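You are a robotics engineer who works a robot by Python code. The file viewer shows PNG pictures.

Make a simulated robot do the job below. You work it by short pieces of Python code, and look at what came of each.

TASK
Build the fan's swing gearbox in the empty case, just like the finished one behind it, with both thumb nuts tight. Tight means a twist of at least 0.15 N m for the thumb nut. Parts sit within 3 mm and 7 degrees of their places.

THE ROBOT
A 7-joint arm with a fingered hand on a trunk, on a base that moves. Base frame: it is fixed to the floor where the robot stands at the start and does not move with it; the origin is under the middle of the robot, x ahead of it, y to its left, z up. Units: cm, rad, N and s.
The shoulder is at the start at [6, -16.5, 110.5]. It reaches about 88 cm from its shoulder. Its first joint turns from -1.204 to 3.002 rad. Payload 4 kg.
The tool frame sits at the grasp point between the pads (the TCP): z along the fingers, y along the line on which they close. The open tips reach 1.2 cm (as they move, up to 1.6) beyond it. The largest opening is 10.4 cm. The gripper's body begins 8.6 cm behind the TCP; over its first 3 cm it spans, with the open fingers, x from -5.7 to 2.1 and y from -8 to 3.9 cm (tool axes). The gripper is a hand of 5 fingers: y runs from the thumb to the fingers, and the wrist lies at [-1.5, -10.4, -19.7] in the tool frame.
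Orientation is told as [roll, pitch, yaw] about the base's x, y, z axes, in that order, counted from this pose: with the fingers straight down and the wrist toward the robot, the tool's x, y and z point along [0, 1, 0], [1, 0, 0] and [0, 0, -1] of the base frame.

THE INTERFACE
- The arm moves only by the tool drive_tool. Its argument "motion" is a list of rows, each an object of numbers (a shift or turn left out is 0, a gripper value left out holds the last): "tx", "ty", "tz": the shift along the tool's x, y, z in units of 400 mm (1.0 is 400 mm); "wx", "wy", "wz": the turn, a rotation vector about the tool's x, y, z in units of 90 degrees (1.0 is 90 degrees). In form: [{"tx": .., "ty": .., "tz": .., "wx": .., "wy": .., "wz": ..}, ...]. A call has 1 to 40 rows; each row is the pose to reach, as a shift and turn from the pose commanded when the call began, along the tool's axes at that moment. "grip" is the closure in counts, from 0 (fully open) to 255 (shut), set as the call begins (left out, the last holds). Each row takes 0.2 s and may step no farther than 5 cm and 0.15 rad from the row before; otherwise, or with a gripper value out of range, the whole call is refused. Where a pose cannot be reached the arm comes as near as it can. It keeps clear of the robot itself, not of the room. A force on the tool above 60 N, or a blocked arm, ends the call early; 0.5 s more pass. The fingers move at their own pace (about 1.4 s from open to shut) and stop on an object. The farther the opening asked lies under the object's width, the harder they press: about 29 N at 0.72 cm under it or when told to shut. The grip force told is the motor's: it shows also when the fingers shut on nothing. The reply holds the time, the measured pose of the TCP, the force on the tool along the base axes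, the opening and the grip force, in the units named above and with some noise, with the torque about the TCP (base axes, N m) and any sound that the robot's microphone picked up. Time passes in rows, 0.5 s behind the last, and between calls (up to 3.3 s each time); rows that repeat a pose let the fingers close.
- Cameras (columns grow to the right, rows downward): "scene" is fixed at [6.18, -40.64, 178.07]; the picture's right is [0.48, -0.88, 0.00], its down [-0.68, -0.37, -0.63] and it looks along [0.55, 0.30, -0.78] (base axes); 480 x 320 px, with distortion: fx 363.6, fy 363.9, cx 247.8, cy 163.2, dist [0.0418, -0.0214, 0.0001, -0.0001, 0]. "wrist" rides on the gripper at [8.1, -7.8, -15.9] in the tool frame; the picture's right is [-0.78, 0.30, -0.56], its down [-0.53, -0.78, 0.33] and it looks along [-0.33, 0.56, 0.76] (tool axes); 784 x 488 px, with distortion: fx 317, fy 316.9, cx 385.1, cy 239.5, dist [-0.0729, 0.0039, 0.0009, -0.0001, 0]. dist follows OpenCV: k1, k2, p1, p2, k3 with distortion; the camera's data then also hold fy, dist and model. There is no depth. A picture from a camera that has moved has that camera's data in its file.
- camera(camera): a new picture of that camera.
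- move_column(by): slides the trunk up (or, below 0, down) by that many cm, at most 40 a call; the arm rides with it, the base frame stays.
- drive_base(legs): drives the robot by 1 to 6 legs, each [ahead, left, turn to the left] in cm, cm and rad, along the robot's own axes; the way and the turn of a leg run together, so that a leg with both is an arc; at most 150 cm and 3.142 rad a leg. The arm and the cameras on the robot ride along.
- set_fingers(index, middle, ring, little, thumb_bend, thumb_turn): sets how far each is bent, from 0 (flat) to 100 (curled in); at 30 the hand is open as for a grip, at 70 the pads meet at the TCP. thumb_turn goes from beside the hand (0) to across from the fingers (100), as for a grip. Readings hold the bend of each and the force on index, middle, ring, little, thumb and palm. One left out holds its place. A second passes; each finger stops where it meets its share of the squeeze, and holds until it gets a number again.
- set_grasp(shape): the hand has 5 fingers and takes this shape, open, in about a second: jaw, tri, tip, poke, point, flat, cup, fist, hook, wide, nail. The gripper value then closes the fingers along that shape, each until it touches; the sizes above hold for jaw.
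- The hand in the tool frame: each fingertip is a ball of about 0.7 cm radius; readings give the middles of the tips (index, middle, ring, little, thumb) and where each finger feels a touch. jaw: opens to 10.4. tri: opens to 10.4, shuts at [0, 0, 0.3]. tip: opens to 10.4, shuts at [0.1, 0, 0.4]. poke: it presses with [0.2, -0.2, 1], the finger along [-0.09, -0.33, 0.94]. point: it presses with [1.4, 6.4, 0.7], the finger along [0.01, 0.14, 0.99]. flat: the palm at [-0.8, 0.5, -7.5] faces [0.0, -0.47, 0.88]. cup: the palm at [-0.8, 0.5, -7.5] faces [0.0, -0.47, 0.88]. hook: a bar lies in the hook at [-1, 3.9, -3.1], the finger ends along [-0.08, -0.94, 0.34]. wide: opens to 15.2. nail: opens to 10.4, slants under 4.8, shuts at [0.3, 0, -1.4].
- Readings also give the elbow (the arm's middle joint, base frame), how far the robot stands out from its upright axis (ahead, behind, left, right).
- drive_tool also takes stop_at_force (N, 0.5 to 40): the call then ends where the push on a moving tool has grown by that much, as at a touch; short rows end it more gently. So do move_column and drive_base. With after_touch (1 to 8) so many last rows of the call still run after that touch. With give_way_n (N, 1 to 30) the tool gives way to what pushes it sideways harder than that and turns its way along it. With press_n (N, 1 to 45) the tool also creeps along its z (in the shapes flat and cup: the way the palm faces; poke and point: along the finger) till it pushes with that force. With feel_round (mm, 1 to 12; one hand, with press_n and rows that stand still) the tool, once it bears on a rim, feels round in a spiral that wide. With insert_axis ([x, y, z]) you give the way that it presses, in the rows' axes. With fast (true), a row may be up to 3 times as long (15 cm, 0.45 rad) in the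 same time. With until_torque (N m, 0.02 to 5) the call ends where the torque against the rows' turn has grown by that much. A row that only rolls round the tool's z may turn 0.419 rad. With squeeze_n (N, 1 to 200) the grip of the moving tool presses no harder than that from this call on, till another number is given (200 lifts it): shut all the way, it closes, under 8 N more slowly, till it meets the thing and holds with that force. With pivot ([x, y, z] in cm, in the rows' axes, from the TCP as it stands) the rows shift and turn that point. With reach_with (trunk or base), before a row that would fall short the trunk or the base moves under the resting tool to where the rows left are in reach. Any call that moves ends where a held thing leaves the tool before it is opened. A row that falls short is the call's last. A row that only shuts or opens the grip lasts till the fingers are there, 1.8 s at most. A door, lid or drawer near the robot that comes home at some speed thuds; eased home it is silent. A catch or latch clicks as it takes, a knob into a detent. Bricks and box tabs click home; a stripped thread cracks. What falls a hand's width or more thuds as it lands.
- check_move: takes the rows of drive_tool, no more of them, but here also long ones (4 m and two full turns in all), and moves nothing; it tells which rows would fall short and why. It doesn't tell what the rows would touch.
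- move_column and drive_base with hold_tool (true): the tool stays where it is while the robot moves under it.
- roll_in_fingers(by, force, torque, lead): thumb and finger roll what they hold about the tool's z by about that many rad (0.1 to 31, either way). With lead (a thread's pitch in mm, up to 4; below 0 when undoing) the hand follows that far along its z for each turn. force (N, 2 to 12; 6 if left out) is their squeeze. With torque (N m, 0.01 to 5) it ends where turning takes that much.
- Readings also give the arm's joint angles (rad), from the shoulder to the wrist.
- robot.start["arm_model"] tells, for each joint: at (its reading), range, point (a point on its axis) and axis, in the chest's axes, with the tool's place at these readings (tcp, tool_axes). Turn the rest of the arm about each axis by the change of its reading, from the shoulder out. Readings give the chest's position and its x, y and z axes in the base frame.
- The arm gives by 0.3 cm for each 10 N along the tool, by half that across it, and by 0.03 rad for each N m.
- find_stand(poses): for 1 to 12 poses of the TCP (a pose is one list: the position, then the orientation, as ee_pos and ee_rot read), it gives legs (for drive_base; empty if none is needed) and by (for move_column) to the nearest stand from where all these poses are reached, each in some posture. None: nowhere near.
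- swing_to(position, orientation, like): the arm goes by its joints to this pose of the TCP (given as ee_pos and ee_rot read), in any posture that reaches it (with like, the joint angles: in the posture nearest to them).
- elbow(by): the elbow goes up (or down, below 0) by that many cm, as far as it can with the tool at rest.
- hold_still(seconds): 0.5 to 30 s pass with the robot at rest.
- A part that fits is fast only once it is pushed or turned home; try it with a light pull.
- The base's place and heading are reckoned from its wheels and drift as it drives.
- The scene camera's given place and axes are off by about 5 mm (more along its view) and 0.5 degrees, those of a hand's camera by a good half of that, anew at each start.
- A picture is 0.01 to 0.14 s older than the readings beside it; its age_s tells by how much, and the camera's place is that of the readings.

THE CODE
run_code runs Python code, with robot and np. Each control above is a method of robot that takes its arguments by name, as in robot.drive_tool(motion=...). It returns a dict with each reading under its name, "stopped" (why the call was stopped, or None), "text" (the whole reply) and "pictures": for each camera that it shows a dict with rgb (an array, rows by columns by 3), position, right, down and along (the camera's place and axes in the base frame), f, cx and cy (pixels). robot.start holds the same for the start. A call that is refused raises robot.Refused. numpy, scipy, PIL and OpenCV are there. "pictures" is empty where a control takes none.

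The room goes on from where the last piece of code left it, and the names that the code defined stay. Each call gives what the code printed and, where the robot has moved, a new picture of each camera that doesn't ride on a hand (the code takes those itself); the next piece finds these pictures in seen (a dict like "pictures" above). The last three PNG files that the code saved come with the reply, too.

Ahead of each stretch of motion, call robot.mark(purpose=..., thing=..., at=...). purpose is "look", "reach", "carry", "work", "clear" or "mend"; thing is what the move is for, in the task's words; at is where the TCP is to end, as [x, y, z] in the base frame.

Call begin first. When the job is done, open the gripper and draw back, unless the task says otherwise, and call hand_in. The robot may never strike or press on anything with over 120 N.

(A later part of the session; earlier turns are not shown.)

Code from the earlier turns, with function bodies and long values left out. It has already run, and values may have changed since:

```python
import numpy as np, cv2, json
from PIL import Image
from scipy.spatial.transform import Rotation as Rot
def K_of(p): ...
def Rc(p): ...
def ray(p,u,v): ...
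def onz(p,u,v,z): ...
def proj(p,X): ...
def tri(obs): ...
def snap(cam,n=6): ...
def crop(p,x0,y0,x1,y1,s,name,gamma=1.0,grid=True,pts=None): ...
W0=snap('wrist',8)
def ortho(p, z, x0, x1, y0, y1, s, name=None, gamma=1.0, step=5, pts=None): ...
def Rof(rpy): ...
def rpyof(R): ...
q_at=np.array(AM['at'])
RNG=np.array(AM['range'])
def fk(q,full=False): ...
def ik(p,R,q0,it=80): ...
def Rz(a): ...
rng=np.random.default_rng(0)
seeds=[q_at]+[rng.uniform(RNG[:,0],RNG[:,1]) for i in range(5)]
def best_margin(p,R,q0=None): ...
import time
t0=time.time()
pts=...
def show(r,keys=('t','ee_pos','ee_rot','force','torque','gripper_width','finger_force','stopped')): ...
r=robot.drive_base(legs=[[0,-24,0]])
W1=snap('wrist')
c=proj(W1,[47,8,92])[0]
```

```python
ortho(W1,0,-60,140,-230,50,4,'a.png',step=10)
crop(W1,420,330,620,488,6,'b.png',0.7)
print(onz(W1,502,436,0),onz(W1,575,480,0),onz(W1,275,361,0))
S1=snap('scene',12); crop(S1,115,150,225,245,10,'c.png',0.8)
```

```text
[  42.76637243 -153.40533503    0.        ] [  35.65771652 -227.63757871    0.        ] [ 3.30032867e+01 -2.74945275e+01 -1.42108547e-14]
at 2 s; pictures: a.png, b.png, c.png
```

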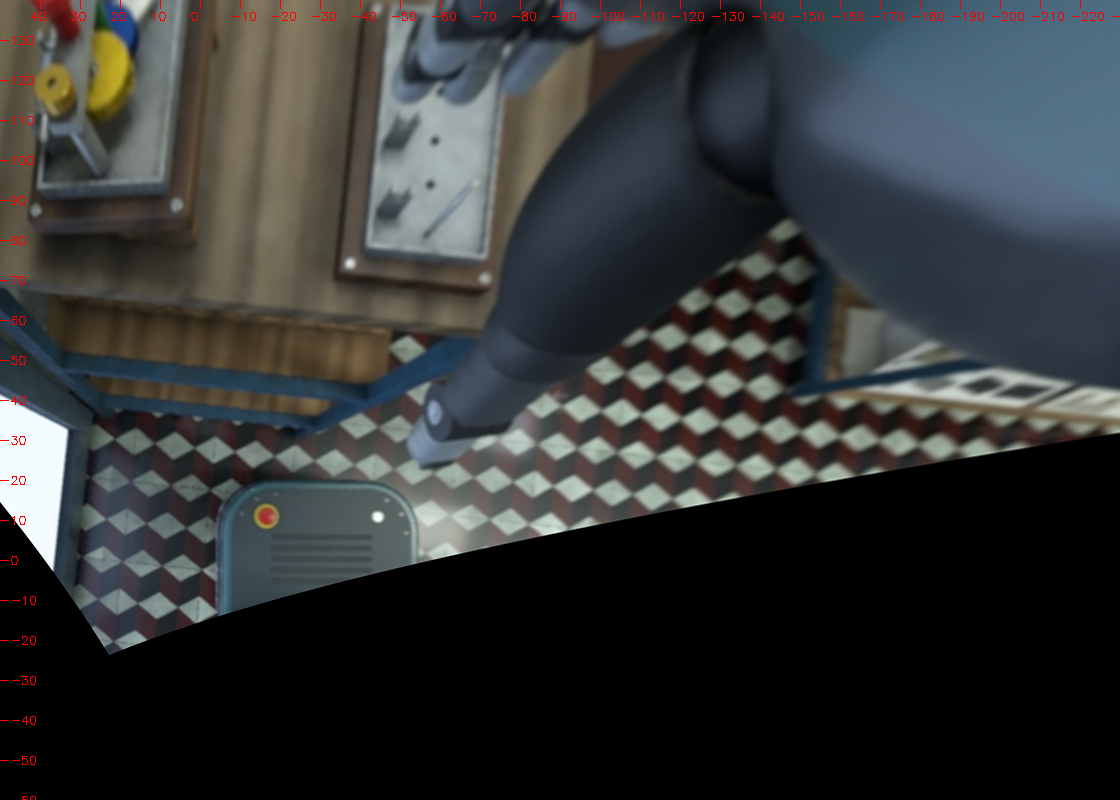

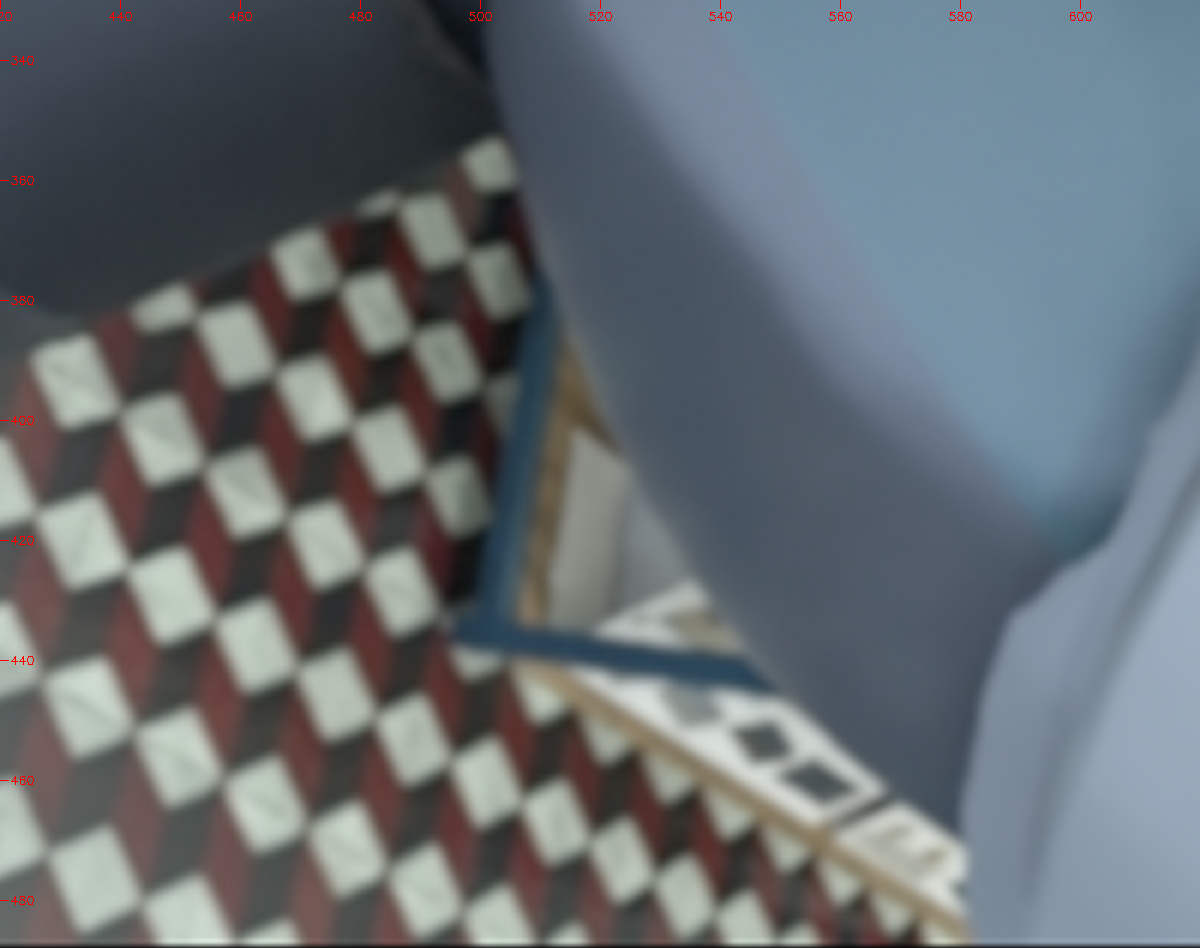

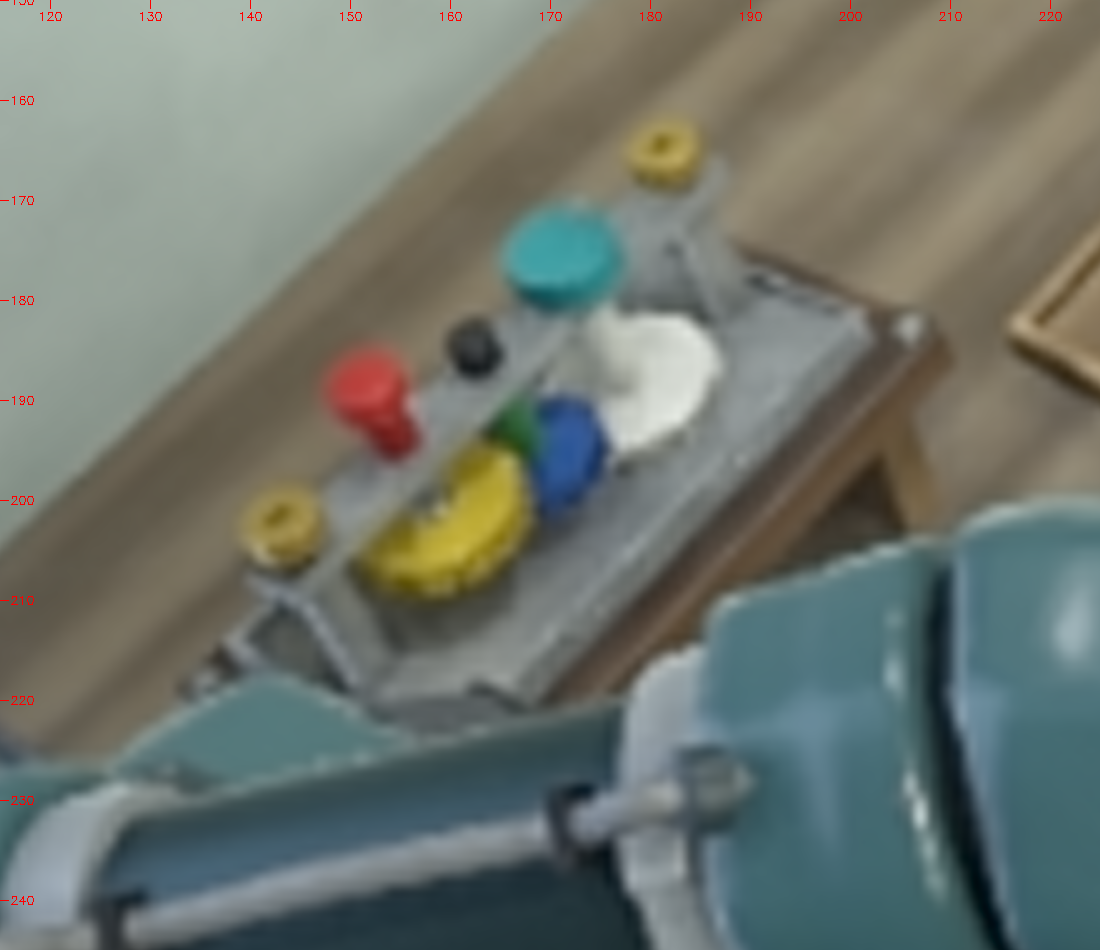

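```python
robot.mark(purpose='reach',thing='the parts tray and the empty case',at=[32,-39,116])
r=robot.drive_base(legs=[[0,-26,0],[0,-25,1.493]]); show(r); x,y,h=r['robot x, y, heading']; print(x,y,h)
d=Rz(-h)@np.array([49-x,-66-y,0]); print(d)
if r['stopped'] is None:
    r=robot.drive_base(legs=[[float(d[0]),float(d[1]),0]]); show(r)
    r=robot.move_column(by=10); print(r['text'])
W2=snap('wrist'); crop(W2,0,0,784,488,1.5,'a.png',grid=False)
```

```text
{'t': 7.9, 'ee_pos': [-1.32, -40.7, 105.7], 'ee_rot': [-0.001, 0.002, 1.486], 'force': [0.6, -0.2, 0.5], 'torque': [0.01, -0.02, 0.02], 'gripper_width': 10.34, 'finger_force': 0.1, 'stopped': None}
15.0 -67.3 1.482
[  4.30998747 -33.75076307   0.        ]
{'t': 10.7, 'ee_pos': [32.8, -39.52, 105.55], 'ee_rot': [0.0, 0.002, 1.479], 'force': [0.4, -0.4, -0.9], 'torque': [-0.01, 0.01, 0.02], 'gripper_width': 10.34, 'finger_force': 0.0, 'stopped': None}
t: 12.5
ee_pos: [32.73, -39.56, 115.63]
ee_rot: [0.0, 0.003, 1.479]
force: [-0.2, 0.2, 0.6]
torque: [0.0, -0.01, -0.01]
gripper_width: 10.34
finger_force: 0.2
shape: jaw
bend: [30.0, 30.0, 30.0, 30.0, 30.0, 97.0]
finger forces: [0.1, 0.0, 0.0, 0.1, 0.0, 0.0]
fingertips: [[0.58, 5.8, 0.27], [-1.18, 5.95, 0.38], [-2.78, 5.96, -0.04], [-4.34, 5.65, -1.94], [0.02, -5.92, 0.21]]
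joint angles: [2.292, -0.161, -1.388, 2.04, 1.716, -1.689, 2.215]
elbow: [61.28, -36.31, 142.59]
trunk travel left (down, up): [-70.0, 21.0]
robot x, y, heading: [49.47, -66.47, 1.48]
stands out: [39.1, 24.0, 24.0, 24.0]
chest position: [49.36, -65.84, 120.44]
chest axes: [[0.0932, 0.9956, -0.0017], [-0.9956, 0.0932, 0.0002], [0.0003, 0.0017, 1.0]]
at 13 s; pictures: scene, a.png
```

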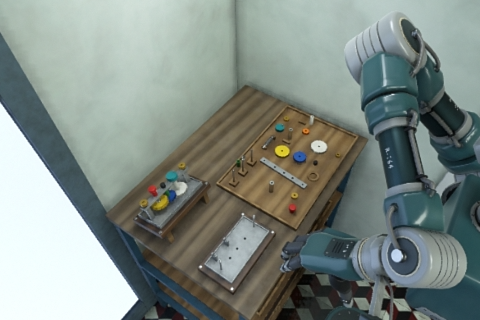

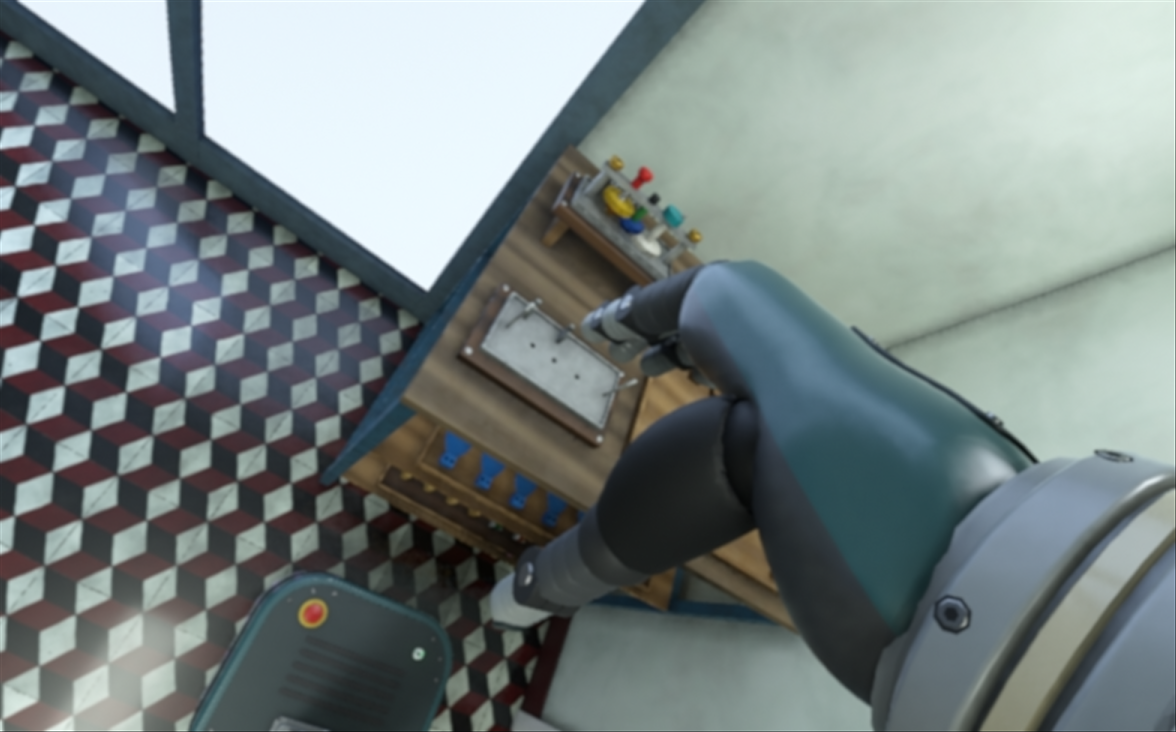

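```python
r=robot.camera(camera='wrist'); print(r.keys())
for i in range(3):
    r=robot.camera(camera='wrist'); print(r['pictures']['wrist']['position'],r['pictures']['wrist']['along'],r.get('ee_pos'),r.get('t'))
S2=snap('scene',16)
crop(W2,290,90,480,310,5,'a.png',0.8)
crop(S2,125,150,290,300,7,'b.png',0.9)
```

```text
dict_keys(['stopped', 'text', 'taken', 'pictures'])
[ 24.   -46.59 131.63] [ 0.3843  0.5204 -0.7626] None None
[ 24.   -46.59 131.63] [ 0.3843  0.5204 -0.7626] None None
[ 24.   -46.59 131.63] [ 0.3843  0.5204 -0.7626] None None
at 13 s; pictures: a.png, b.png
```

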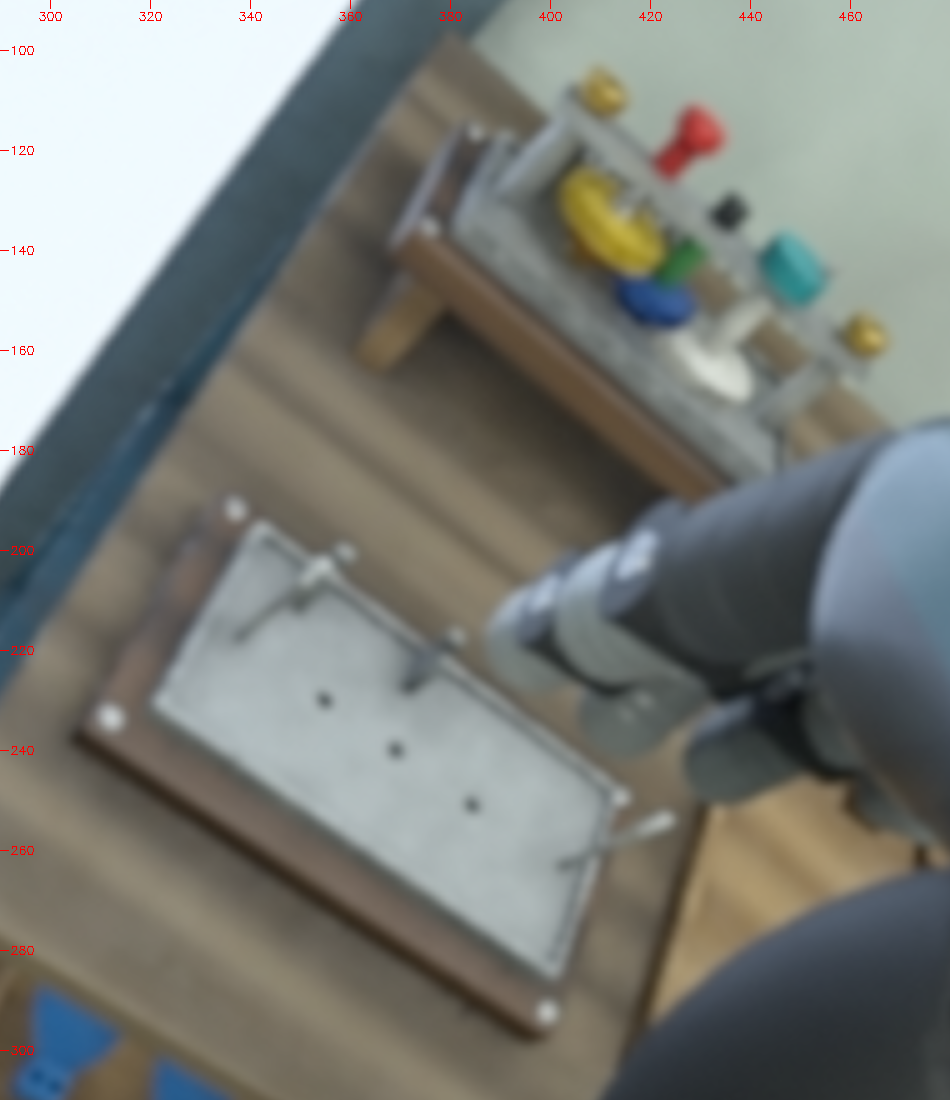

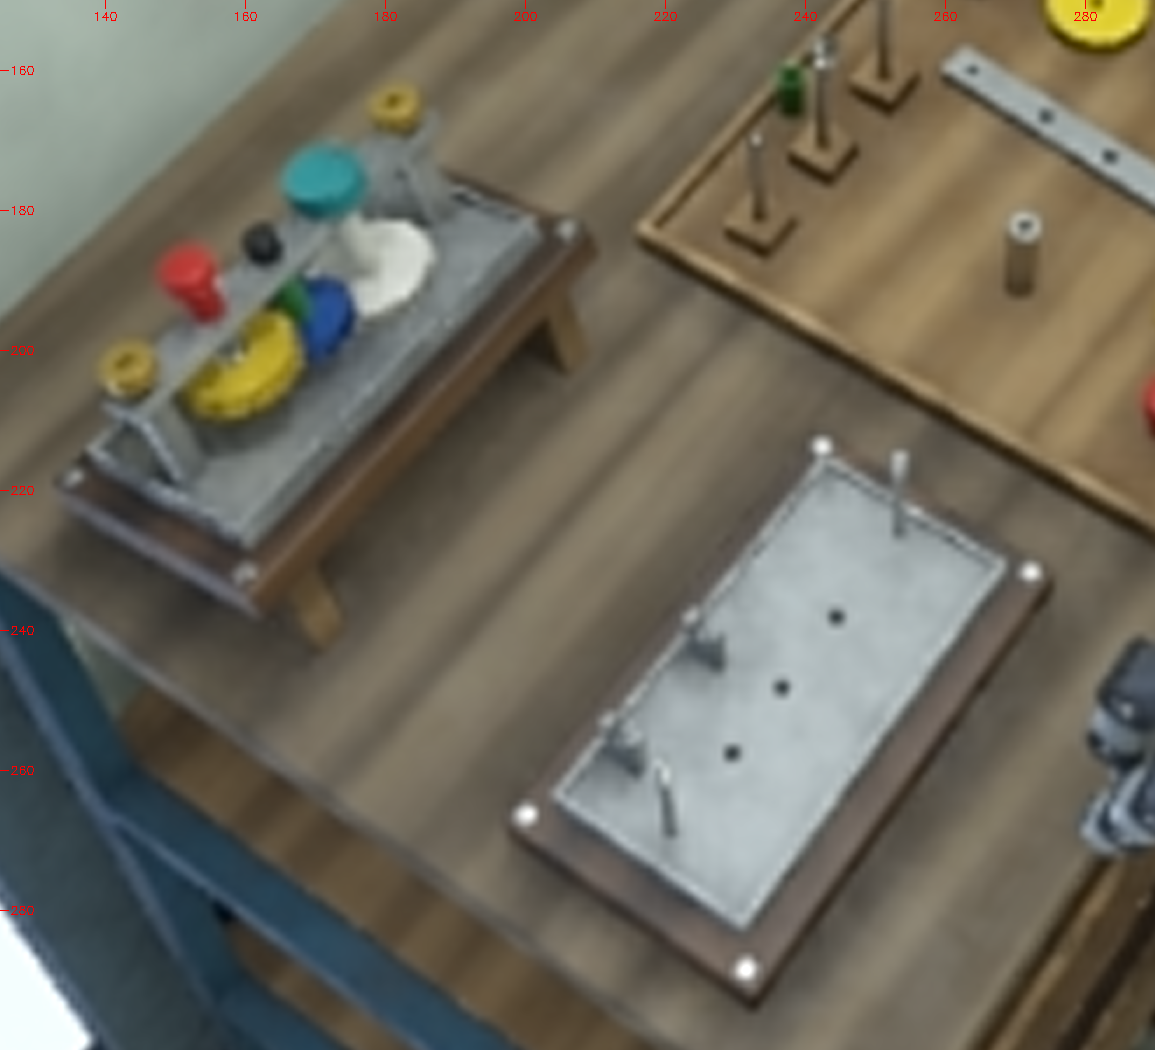

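```python
def sp(x,y): return (125+x/7,150+y/7)
def wp(x,y): return (290+x/5,90+y/5)
F={'nutL':((127,362),(605,86),(241,109)),'nutR':((393,102),(868,330),(320.5,51.5)),'red':((187,266),(703,124),(266.5,80)),'teal':((324,172),(797,262),(301,65)),
   'mFL':((246,573),(428,226),(268,197.5)),'mBL':((74,478),(474,132),(188,148.5)),
   'cBL':((526,814),(235,509),(340,278)),'cFL':((745,970),(110,717),(397,321.5)),'cFR':((1030,572),(546,1012),None),'cBR':((822,446),(620,797),None),
   'h1':((732,753),(324,700),None),'h2':((782,688),(395,750),None),'h3':((836,617),(471,804),None),
   'pLtop':((663,763),(322,568),None),'pRtop':((899,455),(668,820),None),'pLb':((671,833),(238,637),None),'pRb':((899,534),(564,866),None)}
for k,(a,b,c) in F.items():
    X,e=tri([(S2,*sp(*a)),(W2,*wp(*b))]); print(k,np.round(X,1),e, np.round(tri([(S2,*sp(*a)),(W1,*c)])[0],1) if c else '')
```

```text
nutL [40.1 10.  94.8] [array([ 0.5, -0.7]), array([-1.1, -0.4])] [40.  10.3 94.4]
nutR [55.8  8.7 94.4] [array([ 0.6, -0.6]), array([-1. , -0.6])] [55.3  8.5 94.8]
red [44.1  9.8 96.4] [array([ 0.6, -0.7]), array([-1.1, -0.5])] [44.1 10.2 95.9]
teal [51.2  8.9 94.7] [array([ 0.5, -0.5]), array([-0.8, -0.4])] [51.2  9.1 94.4]
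mFL [36.9  3.2 89.2] [array([ 0.4, -0.8]), array([-1.1, -0.3])] [36.9  3.5 88.4]
mBL [38.1 13.4 86.5] [array([ 0.6, -1.1]), array([-1.5, -0.5])] [38.1 13.9 85.6]
cBL [ 35.5 -10.   83.8] [array([ 0.2, -0.4]), array([-0.6, -0.1])] [ 35.3 -10.   83.5]
cFL [ 34.2 -20.5  83.9] [array([ 0.1, -0.1]), array([-0.3, -0. ])] [ 34.  -20.5  83.7]
cFR [ 54.7 -22.3  82.5] [array([ 0.2, -0.1]), array([-0.2, -0.1])] 
cBR [ 55.7 -11.8  82.8] [array([ 0.3, -0.3]), array([-0.5, -0.3])] 
h1 [ 41.2 -15.9  84.3] [array([ 0.1, -0.2]), array([-0.4, -0.1])] 
h2 [ 44.5 -16.2  84.2] [array([ 0.2, -0.2]), array([-0.4, -0.1])] 
h3 [ 48.3 -16.6  84.1] [array([ 0.2, -0.2]), array([-0.4, -0.2])] 
pLtop [ 37.3 -15.6  90.8] [array([ 0.2, -0.3]), array([-0.5, -0.1])] 
pRtop [ 53.  -17.   90.4] [array([ 0.5, -0.4]), array([-0.8, -0.5])] 
pLb [ 37.2 -15.5  84.7] [array([ 0.1, -0.2]), array([-0.4, -0.1])] 
pRb [ 52.9 -17.1  84.3] [array([ 0.3, -0.3]), array([-0.6, -0.3])]
at 13 s; pictures: none, as the robot has not moved
```

```python
from scipy.spatial.transform import Slerp
LAST={'r':r}
# camera in tool frame from the start data
p0=robot.start['pictures'].get('wrist',W0)
Rt0=Rof(robot.start['ee_rot']); 
def _camtool(p,pos,rot):
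    Rt=Rof(rot); return Rt.T@(np.array(p['position'])-pos), Rc(p)@Rt
print(_camtool(W1,np.array([24.94,-5.46,105.65]),[0.002,0.003,-0.005]))
CT,RCT=_camtool(W2,np.array([32.73,-39.56,115.63]),[0,0.003,1.479]); print(CT,RCT)
def campic(p,R):
    q=dict(W2); q['position']=np.array(p)+R@CT; M=RCT@R.T; q['right'],q['down'],q['along']=M; return q
def rows_for(p0,R0_,way,vmax=4.0,wmax=0.13,ease=True):
    # way: list of (pos,R); piecewise path, corners rounded by smoothing; returns rows
    P=[np.array(p0,float)]+[np.array(w[0],float) for w in way]; Rs=Rot.from_matrix([R0_]+[w[1] for w in way])
    seg=[max(np.linalg.norm(P[i+1]-P[i])/vmax,(Rs[i].inv()*Rs[i+1]).magnitude()/wmax,1e-6) for i in range(len(way))]
    T=np.r_[0,np.cumsum(seg)]; L=T[-1]
    if ease and L>1.0:
        n=int(np.ceil(L+1.0)); w=np.ones(n); w[0]=0.55; w[-1]=0.45
        if n>4: w[-2]=0.85
        while L/w.sum()>1.0: w=np.r_[w[:1],1,w[1:]]
        s=np.cumsum(w)/w.sum()*L
    else:
        n=max(1,int(np.ceil(L))); s=np.arange(1,n+1)/n*L
    s=np.clip(s,0,L); sl=Slerp(T,Rs); rows=[]
    for si in s:
        p=np.array([np.interp(si,T,[q[k] for q in P]) for k in range(3)]); R=sl(si).as_matrix()
        t=R0_.T@(p-P[0])/40; w=Rot.from_matrix(R0_.T@R).as_rotvec()/(np.pi/2)
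        rows.append(dict(tx=float(t[0]),ty=float(t[1]),tz=float(t[2]),wx=float(w[0]),wy=float(w[1]),wz=float(w[2])))
    return rows
CUR={'p':np.array([32.73,-39.56,115.63]),'R':Rof([0,0.003,1.479])}
def upd(r):
    CUR['p']=np.array(r['ee_pos'],float); CUR['R']=Rof(r['ee_rot']); CUR['r']=r; return r
def go(way,vmax=4.0,wmax=0.13,hold=0,check=False,quiet=False,ease=True,**kw):
    rows=rows_for(CUR['p'],CUR['R'],way,vmax,wmax,ease); rows+= [rows[-1]]*hold
    if check:
        c=robot.check_move(motion=rows); print(len(rows),c['text']); return c
    r=upd(robot.drive_tool(motion=rows,**kw))
    if not quiet:
        show(r); print('  err',np.round(CUR['p']-way[-1][0],2),np.round(Rot.from_matrix(CUR['R']@way[-1][1].T).as_rotvec(),3),'q',r['joint angles'])
    return r
YAW=1.48
def Rtool(dyaw=0,pitch=0,roll=0): return Rz(YAW+dyaw)@Rof([roll,pitch,0])
MP=np.array([[36.9,3.3,88.8],[57,1.8,88.8],[58,12,86],[38,13.5,86],[40,10,94.6],[55.6,8.6,94.6],[44,10,96.3],[47,8,90]])
ims=[]
for (P,dy,pi) in[((51,-5,100),-0.1,-0.3),((54,-4,98),-0.3,-0.5),((58,-5,98),-0.3,-0.5),((58,-6,97),-0.5,-0.6)]:
    R=Rtool(dy,pi); c=campic(P,R); print(np.round(c['position'],1),'wrist',np.round(P+R@[-1.5,-10.4,-19.7],1),'tips',np.round(P+R@[0.6,5.9,0.3],1),np.round(P+R@[0,-6,0.2],1))
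    im=W2['rgb'].astype(np.uint8).copy()
    for u,v in proj(c,MP): cv2.circle(im,(int(u),int(v)),4,(255,0,0),-1)
    ims.append(cv2.resize(im,None,fx=0.7,fy=0.7))
Image.fromarray(np.vstack([np.hstack(ims[:2]),np.hstack(ims[2:])])).save('a.png')
```

```text
(array([  8.06329674,  -7.76800902, -15.89067279]), array([[-0.77480315,  0.29661426, -0.55834307],
       [-0.53535995, -0.77754724,  0.32976407],
       [-0.336267  ,  0.55436893,  0.76126931]]))
[  8.04882162  -7.84862316 -15.97652606] [[-0.77663279  0.29436904 -0.55688561]
 [-0.53350683 -0.7774768   0.33303393]
 [-0.33497823  0.55572206  0.76093626]]
[ 40.8 -15.5 112.9] wrist [ 49.5 -20.8 115.7] tips [ 51.5   0.7 101.5] [ 49.9 -10.6  98. ]
[ 41.  -14.4 108.3] wrist [ 48.3 -21.7 110.3] tips [ 55.5   1.1 100.6] [52.  -8.8 94.9]
[ 45.  -15.4 108.3] wrist [ 52.3 -22.7 110.3] tips [5.950e+01 1.000e-01 1.006e+02] [56.  -9.8 94.9]
[ 42.7 -14.4 105.8] wrist [ 48.3 -23.2 107.4] tips [ 60.3  -1.5 100.1] [ 55.3 -10.   93.4]
at 13 s; pictures: a.png
```

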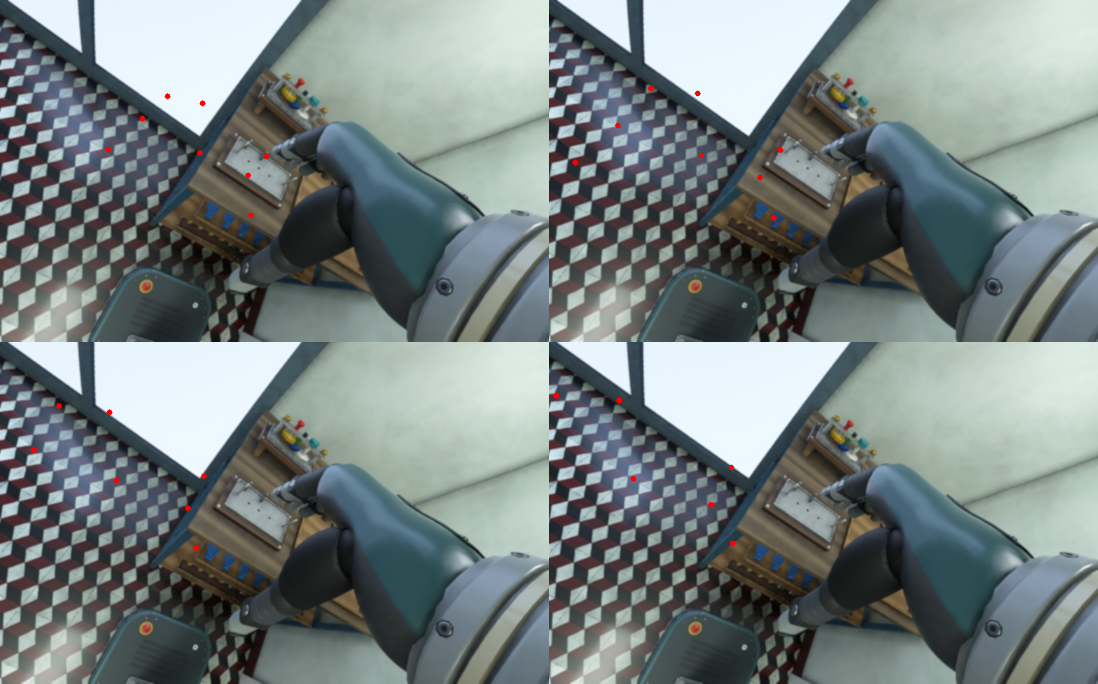

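```python
PA=np.array([50,-19,102.]);RA=Rtool(-0.05,-0.1)
PB=np.array([58,-6.5,98.]);RB=Rtool(-0.22,-0.62)
for P,R in((PA,RA),(PB,RB)):
    c=campic(P,R); print(np.round(c['position'],1),np.round(proj(c,MP)),np.round(proj(c,[[37.2,-15.5,84.5],[44.5,-16.2,84.2],[53,-17,84.3]])))
c=go([(PA,RA),(PB,RB)],check=True)
```

```text
[ 40.7 -27.2 117.1] [[249. 113.]
 [387. 204.]
 [389. 169.]
 [279.  91.]
 [310.  63.]
 [410. 141.]
 [345.  73.]
 [338. 130.]] [[164. 266.]
 [237. 302.]
 [311. 335.]]
[ 45.5 -19.  106.4] [[-10. 184.]
 [278. 296.]
 [268. 252.]
 [ 67. 163.]
 [111. 102.]
 [291. 201.]
 [174. 112.]
 [175. 201.]] [[-3750.  2386.]
 [  -36.   624.]
 [  189.   619.]]
13 every row is in reach
fingertips at the last pose, as now bent (base frame): [[59.0, -1.7, 101.2], [60.7, -2.1, 101.2], [62.2, -2.9, 101.5], [63.2, -4.6, 103.0], [56.6, -11.0, 94.5]]
at 13 s; pictures: scene
```

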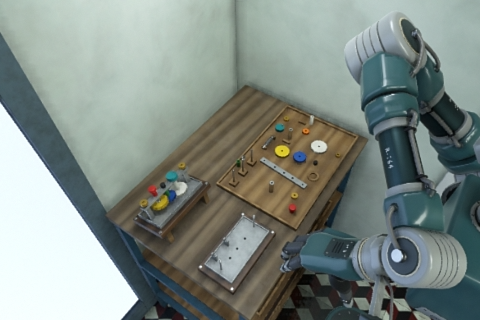

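```python
PB=np.array([54.5,-7,98.5]);RB=Rtool(-0.12,-0.6)
V={}
def view(name,n=6):
    p=snap('wrist',n); p['tcp']=CUR['p'].copy(); p['Rt']=CUR['R'].copy(); V[name]=p; return p
robot.mark(purpose='look',thing='the empty case and the finished gearbox',at=PB.tolist())
go([(PA,RA)]); A=view('A')
go([(PB,RB)]); B=view('B')
crop(A,0,0,784,488,1.5,'a.png',grid=False)
crop(B,20,70,360,350,3.6,'b.png',0.8)
```

```text
{'t': 15.5, 'ee_pos': [49.97, -18.97, 102.08], 'ee_rot': [0.002, -0.098, 1.432], 'force': [0.5, 0.3, 0.6], 'torque': [0.02, 0.01, 0.0], 'gripper_width': 10.39, 'finger_force': 0.3, 'stopped': None}
  err [-0.03  0.03  0.08] [-0.002  0.002  0.002] q [2.021, 0.347, -1.99, 2.175, 1.045, -1.358, 1.986]
{'t': 17.2, 'ee_pos': [54.62, -7.19, 98.58], 'ee_rot': [-0.001, -0.602, 1.36], 'force': [-0.3, 0.3, 0.0], 'torque': [0.04, -0.02, -0.01], 'gripper_width': 10.39, 'finger_force': 0.0, 'stopped': None}
  err [ 0.12 -0.19  0.08] [ 0.002 -0.001 -0.001] q [1.82, 0.297, -2.222, 1.993, 0.353, -1.517, 2.203]
at 17 s; pictures: scene, a.png, b.png
```

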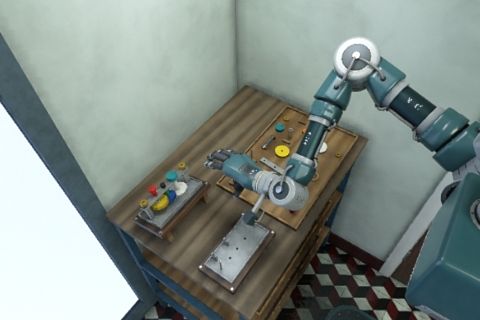

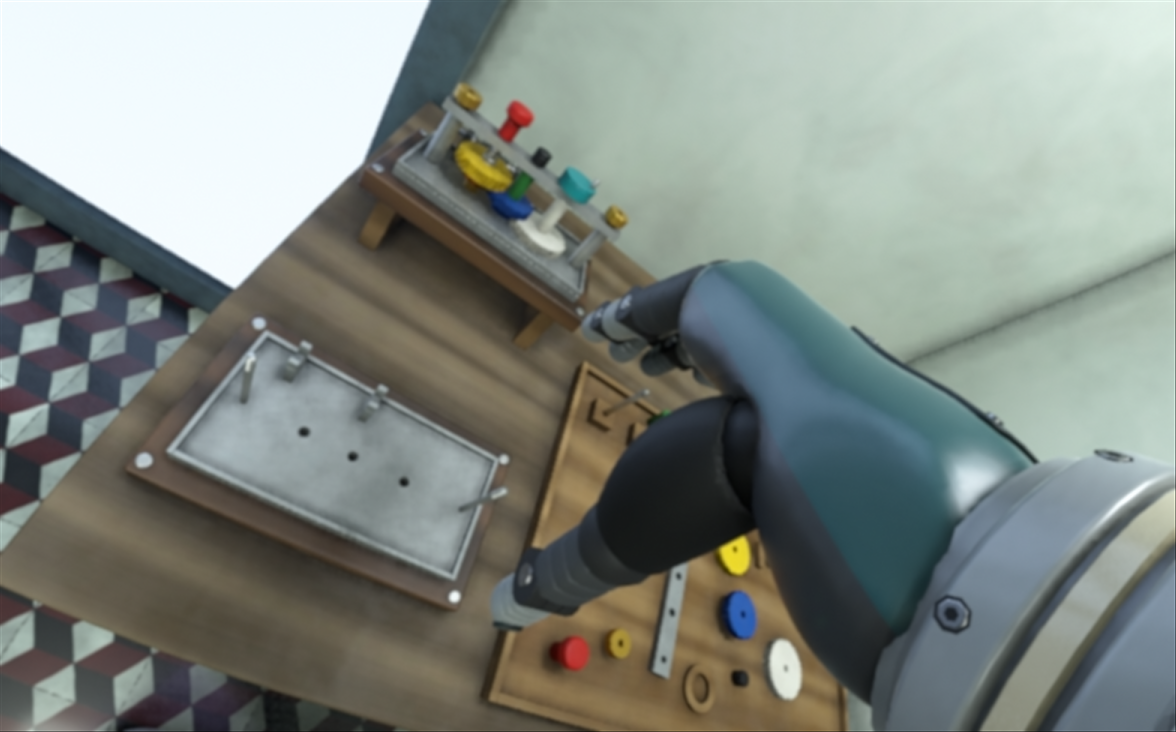

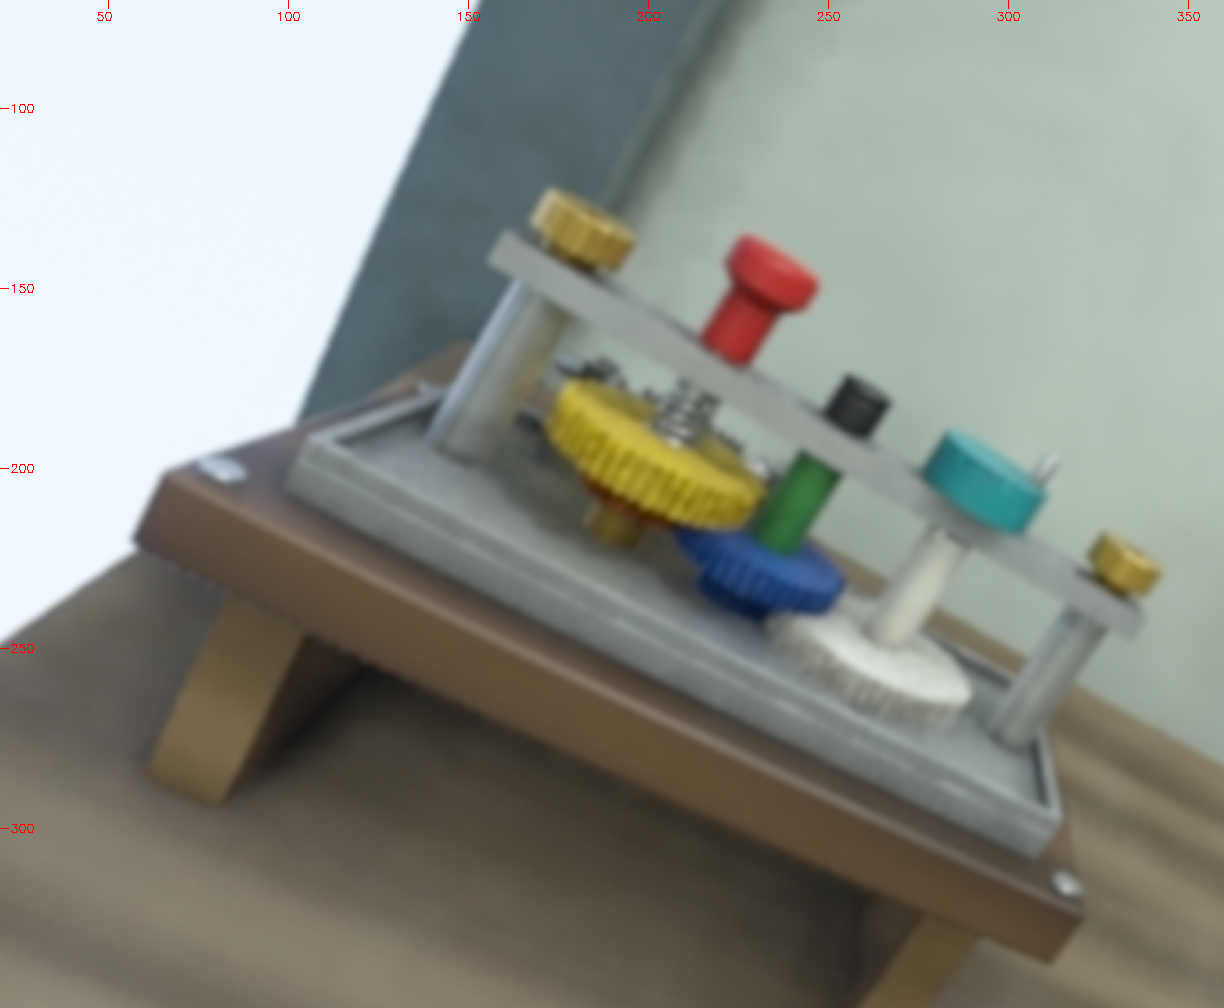

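```python
def sharpen(p,sig=1.1,it=15):
    im=(np.clip(p['rgb'],1,255)/255.).astype(np.float32)**2.2; u=im.copy()
    for i in range(it):
        b=cv2.GaussianBlur(u,(0,0),sig)+1e-5; u=u*cv2.GaussianBlur(im/b,(0,0),sig)
    q=dict(p); q['rgb']=255*np.clip(u,0,1)**(1/2.2); return q
def lookat(p,X,half,name,size=(1100,800),gamma=0.85,up=(0,0,1),pts=None,lines=None):
    # virtual upright pinhole view centred at X; half = half width in cm at X
    o=np.array(p['position']); X=np.array(X,float); d=X-o; D=np.linalg.norm(d); d/=D
    rt=np.cross(d,up); rt/=np.linalg.norm(rt); dn=np.cross(d,rt); f=size[0]/2/half*D
    U,Vv=np.meshgrid(np.arange(size[0])-size[0]/2,np.arange(size[1])-size[1]/2)
    P=o+d+U.reshape(-1,1)/f*rt+Vv.reshape(-1,1)/f*dn
    uv=proj(p,P).astype(np.float32)
    im=cv2.remap(np.asarray(p['rgb'],np.float32),uv[:,0].reshape(U.shape),uv[:,1].reshape(U.shape),cv2.INTER_CUBIC)
    im=(255*(np.clip(im,0,255)/255)**gamma).astype(np.uint8).copy()
    q=dict(position=o,right=rt,down=dn,along=d,f=f,fy=f,cx=size[0]/2,cy=size[1]/2,dist=np.zeros(5),rgb=im)
    im=im.copy()
    if pts is not None:
        for u,v in proj(q,pts): cv2.circle(im,(int(round(u)),int(round(v))),2,(255,0,255),-1)
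    if lines is not None:
        for L in lines: cv2.polylines(im,[np.round(proj(q,L)*16).astype(np.int32)],False,(255,0,255),1,cv2.LINE_AA,4)
    if name: Image.fromarray(im).save(name)
    q['drawn']=im
    return q
B=view('B',24); Bs=sharpen(B,1.1,20)
qB=lookat(Bs,[47.5,8.5,91.5],10.5,'a.png',(1400,900),0.75)
lookat(Bs,[46,8,89.5],5.5,'b.png',(1200,800),0.6)
As=sharpen(A,1.1,12)
qA=lookat(As,[47.5,8.5,91.5],10.5,'c.png',(1200,800),0.75)
```

```text
at 17 s; pictures: a.png, b.png, c.png
```

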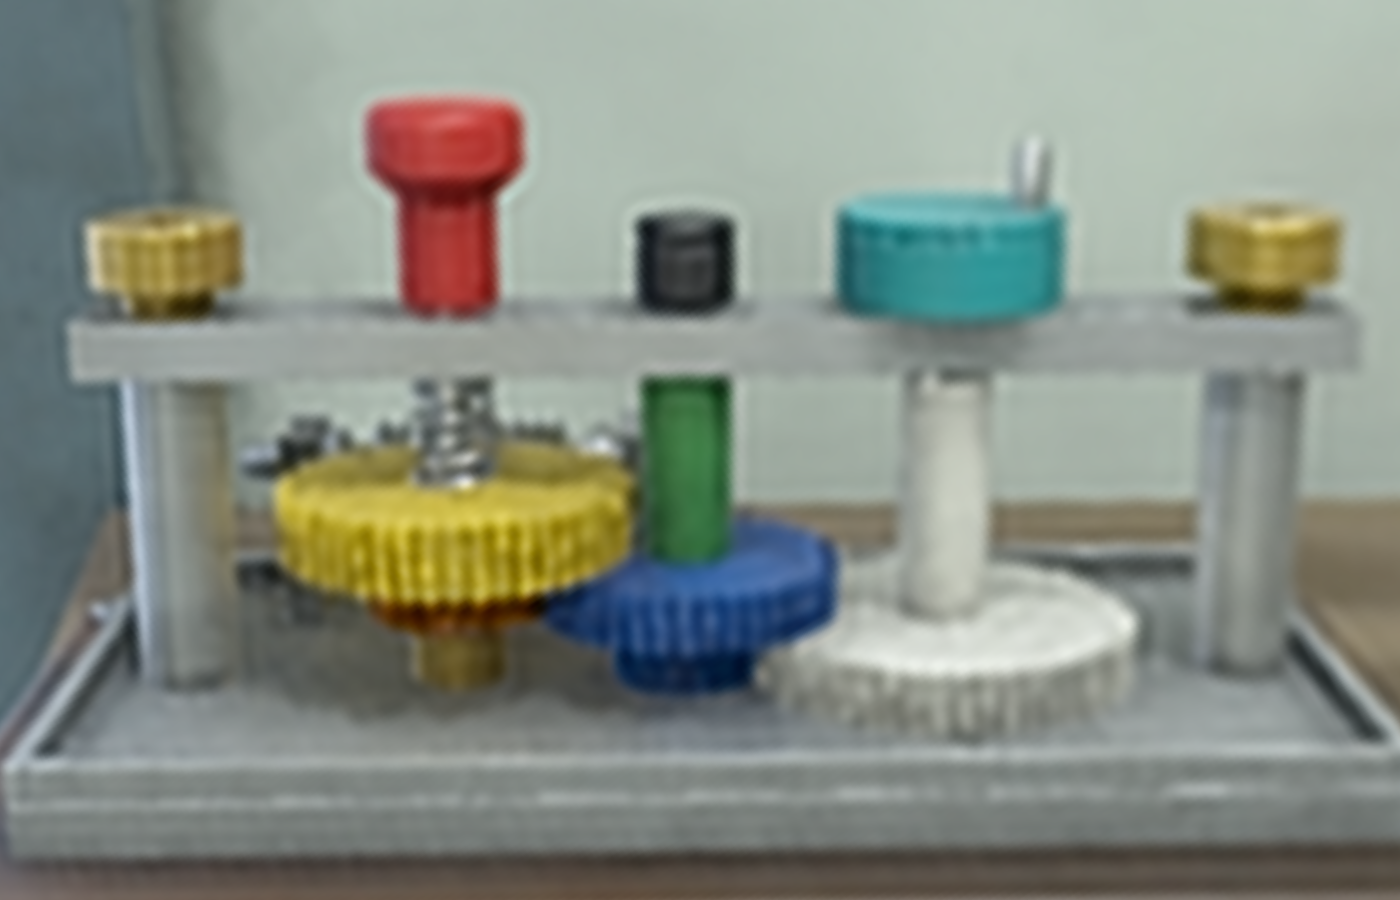

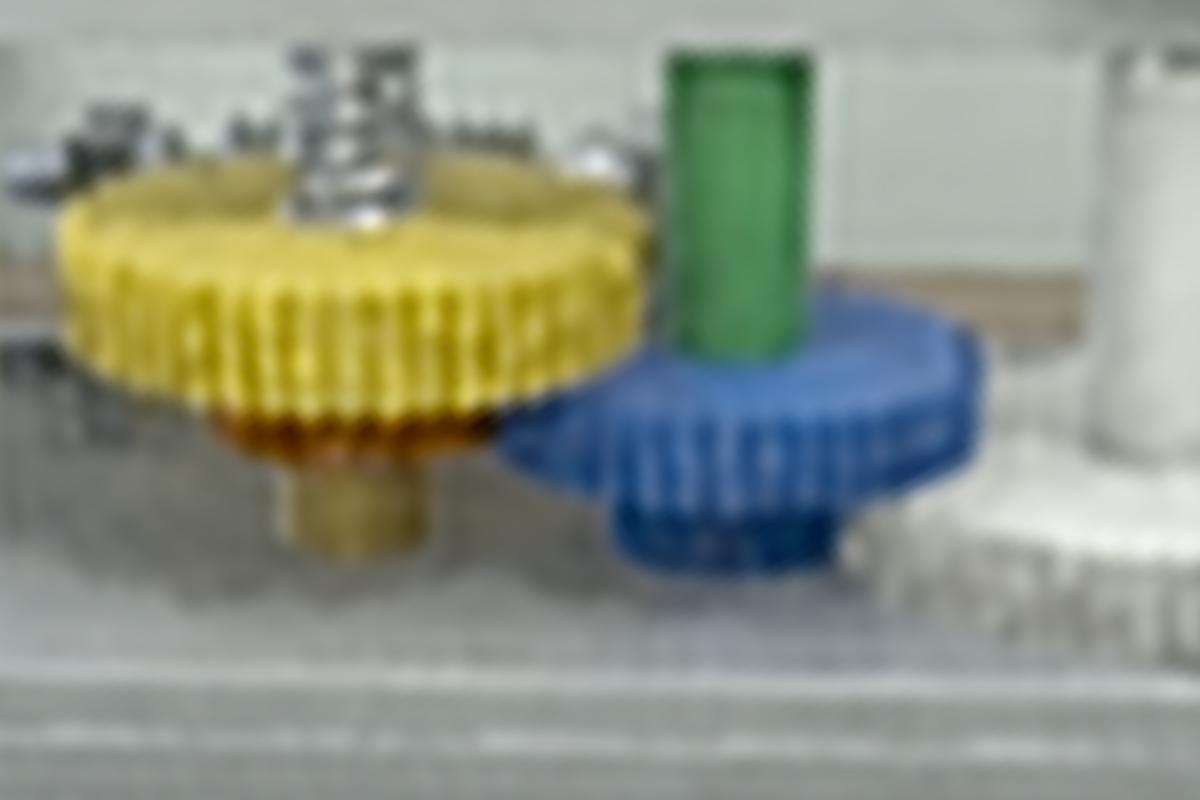

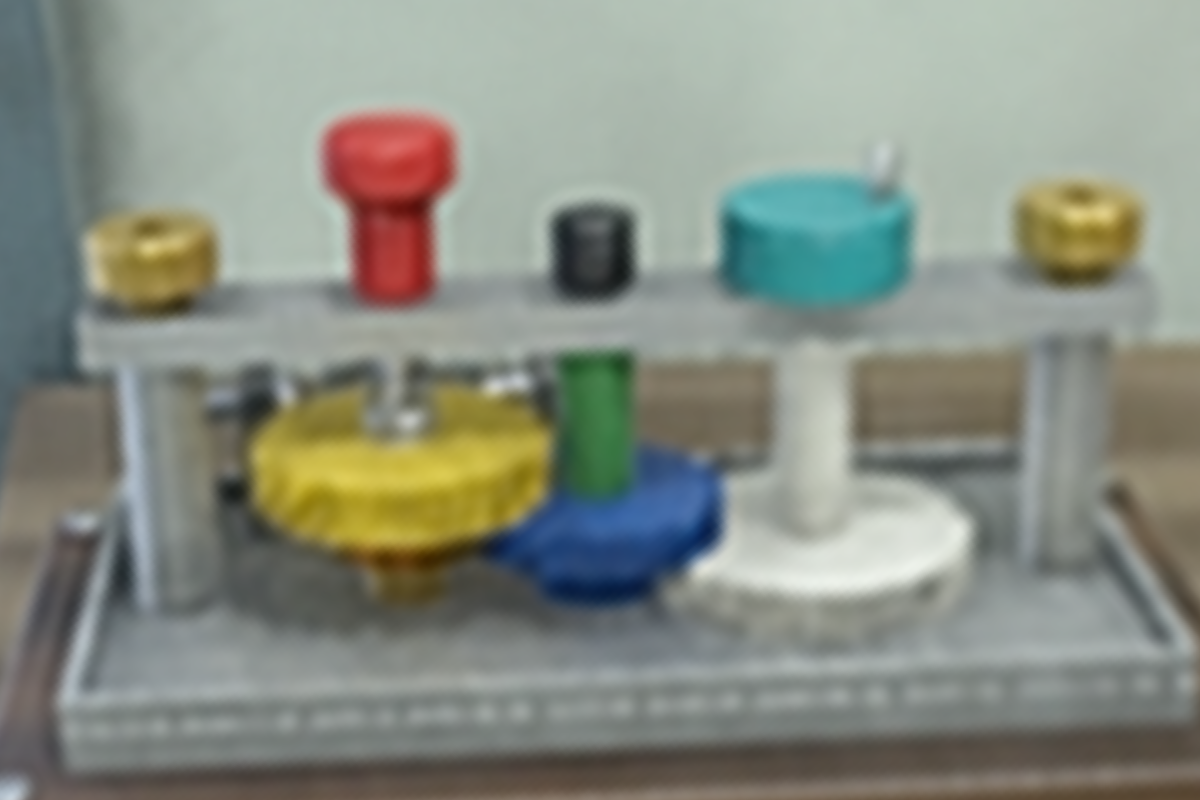

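```python
crop(B,0,0,784,488,1.5,'a.png',grid=False)
FM={'nutL':((165,217),(152,229)),'nutR':((1267,211),(1080,192)),'pin':((1032,143),(885,147)),'red':((446,107),(390,130)),'black':((686,221),(594,216)),'teal':((952,212),(817,203)),
'brFL':((74,381),(82,371)),'brFR':((1359,368),(1155,325)),'rimFL':((8,768),(62,706)),'rimBR':((1262,545),(1070,440)),'rimFLb':((8,860),(66,772))}
XM={}
for k,(b,a) in FM.items():
    X,e=tri([(qB,*b),(qA,*a)]); XM[k]=X; print(k,np.round(X,2),e)
ortho(As,84.3,32,58,-25,-7,50,'b.png',step=1)
```

```text
nutL [40.11  8.87 95.57] [array([ 3.6, -2.3]), array([-2.9,  2.1])]
nutR [55.75  8.06 95.05] [array([-0.3, -0. ]), array([0.3, 0. ])]
pin [52.22  8.15 96.25] [array([ 2.3, -0.1]), array([-2. ,  0.1])]
red [44.08  9.05 96.9 ] [array([ 4. , -1.7]), array([-3.4,  1.6])]
black [47.37  8.61 95.18] [array([ 3.6, -1.1]), array([-3.1,  1. ])]
teal [51.14  8.28 95.22] [array([ 1.9, -0.2]), array([-1.7,  0.2])]
brFL [38.74  7.77 93.69] [array([ 3.6, -2.9]), array([-2.9,  2.6])]
brFR [56.79  6.56 93.18] [array([-1.3, -0.3]), array([1.1, 0.3])]
rimFL [37.98  3.19 90.58] [array([ 3.3, -4.2]), array([-2.4,  3.5])]
rimBR [57.23 10.18 88.07] [array([-7.4, -1.9]), array([6.4, 1.6])]
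rimFLb [37.88  2.87 89.44] [array([ 5.2, -7.7]), array([-3.6,  6.4])]
at 17 s; pictures: a.png, b.png
```

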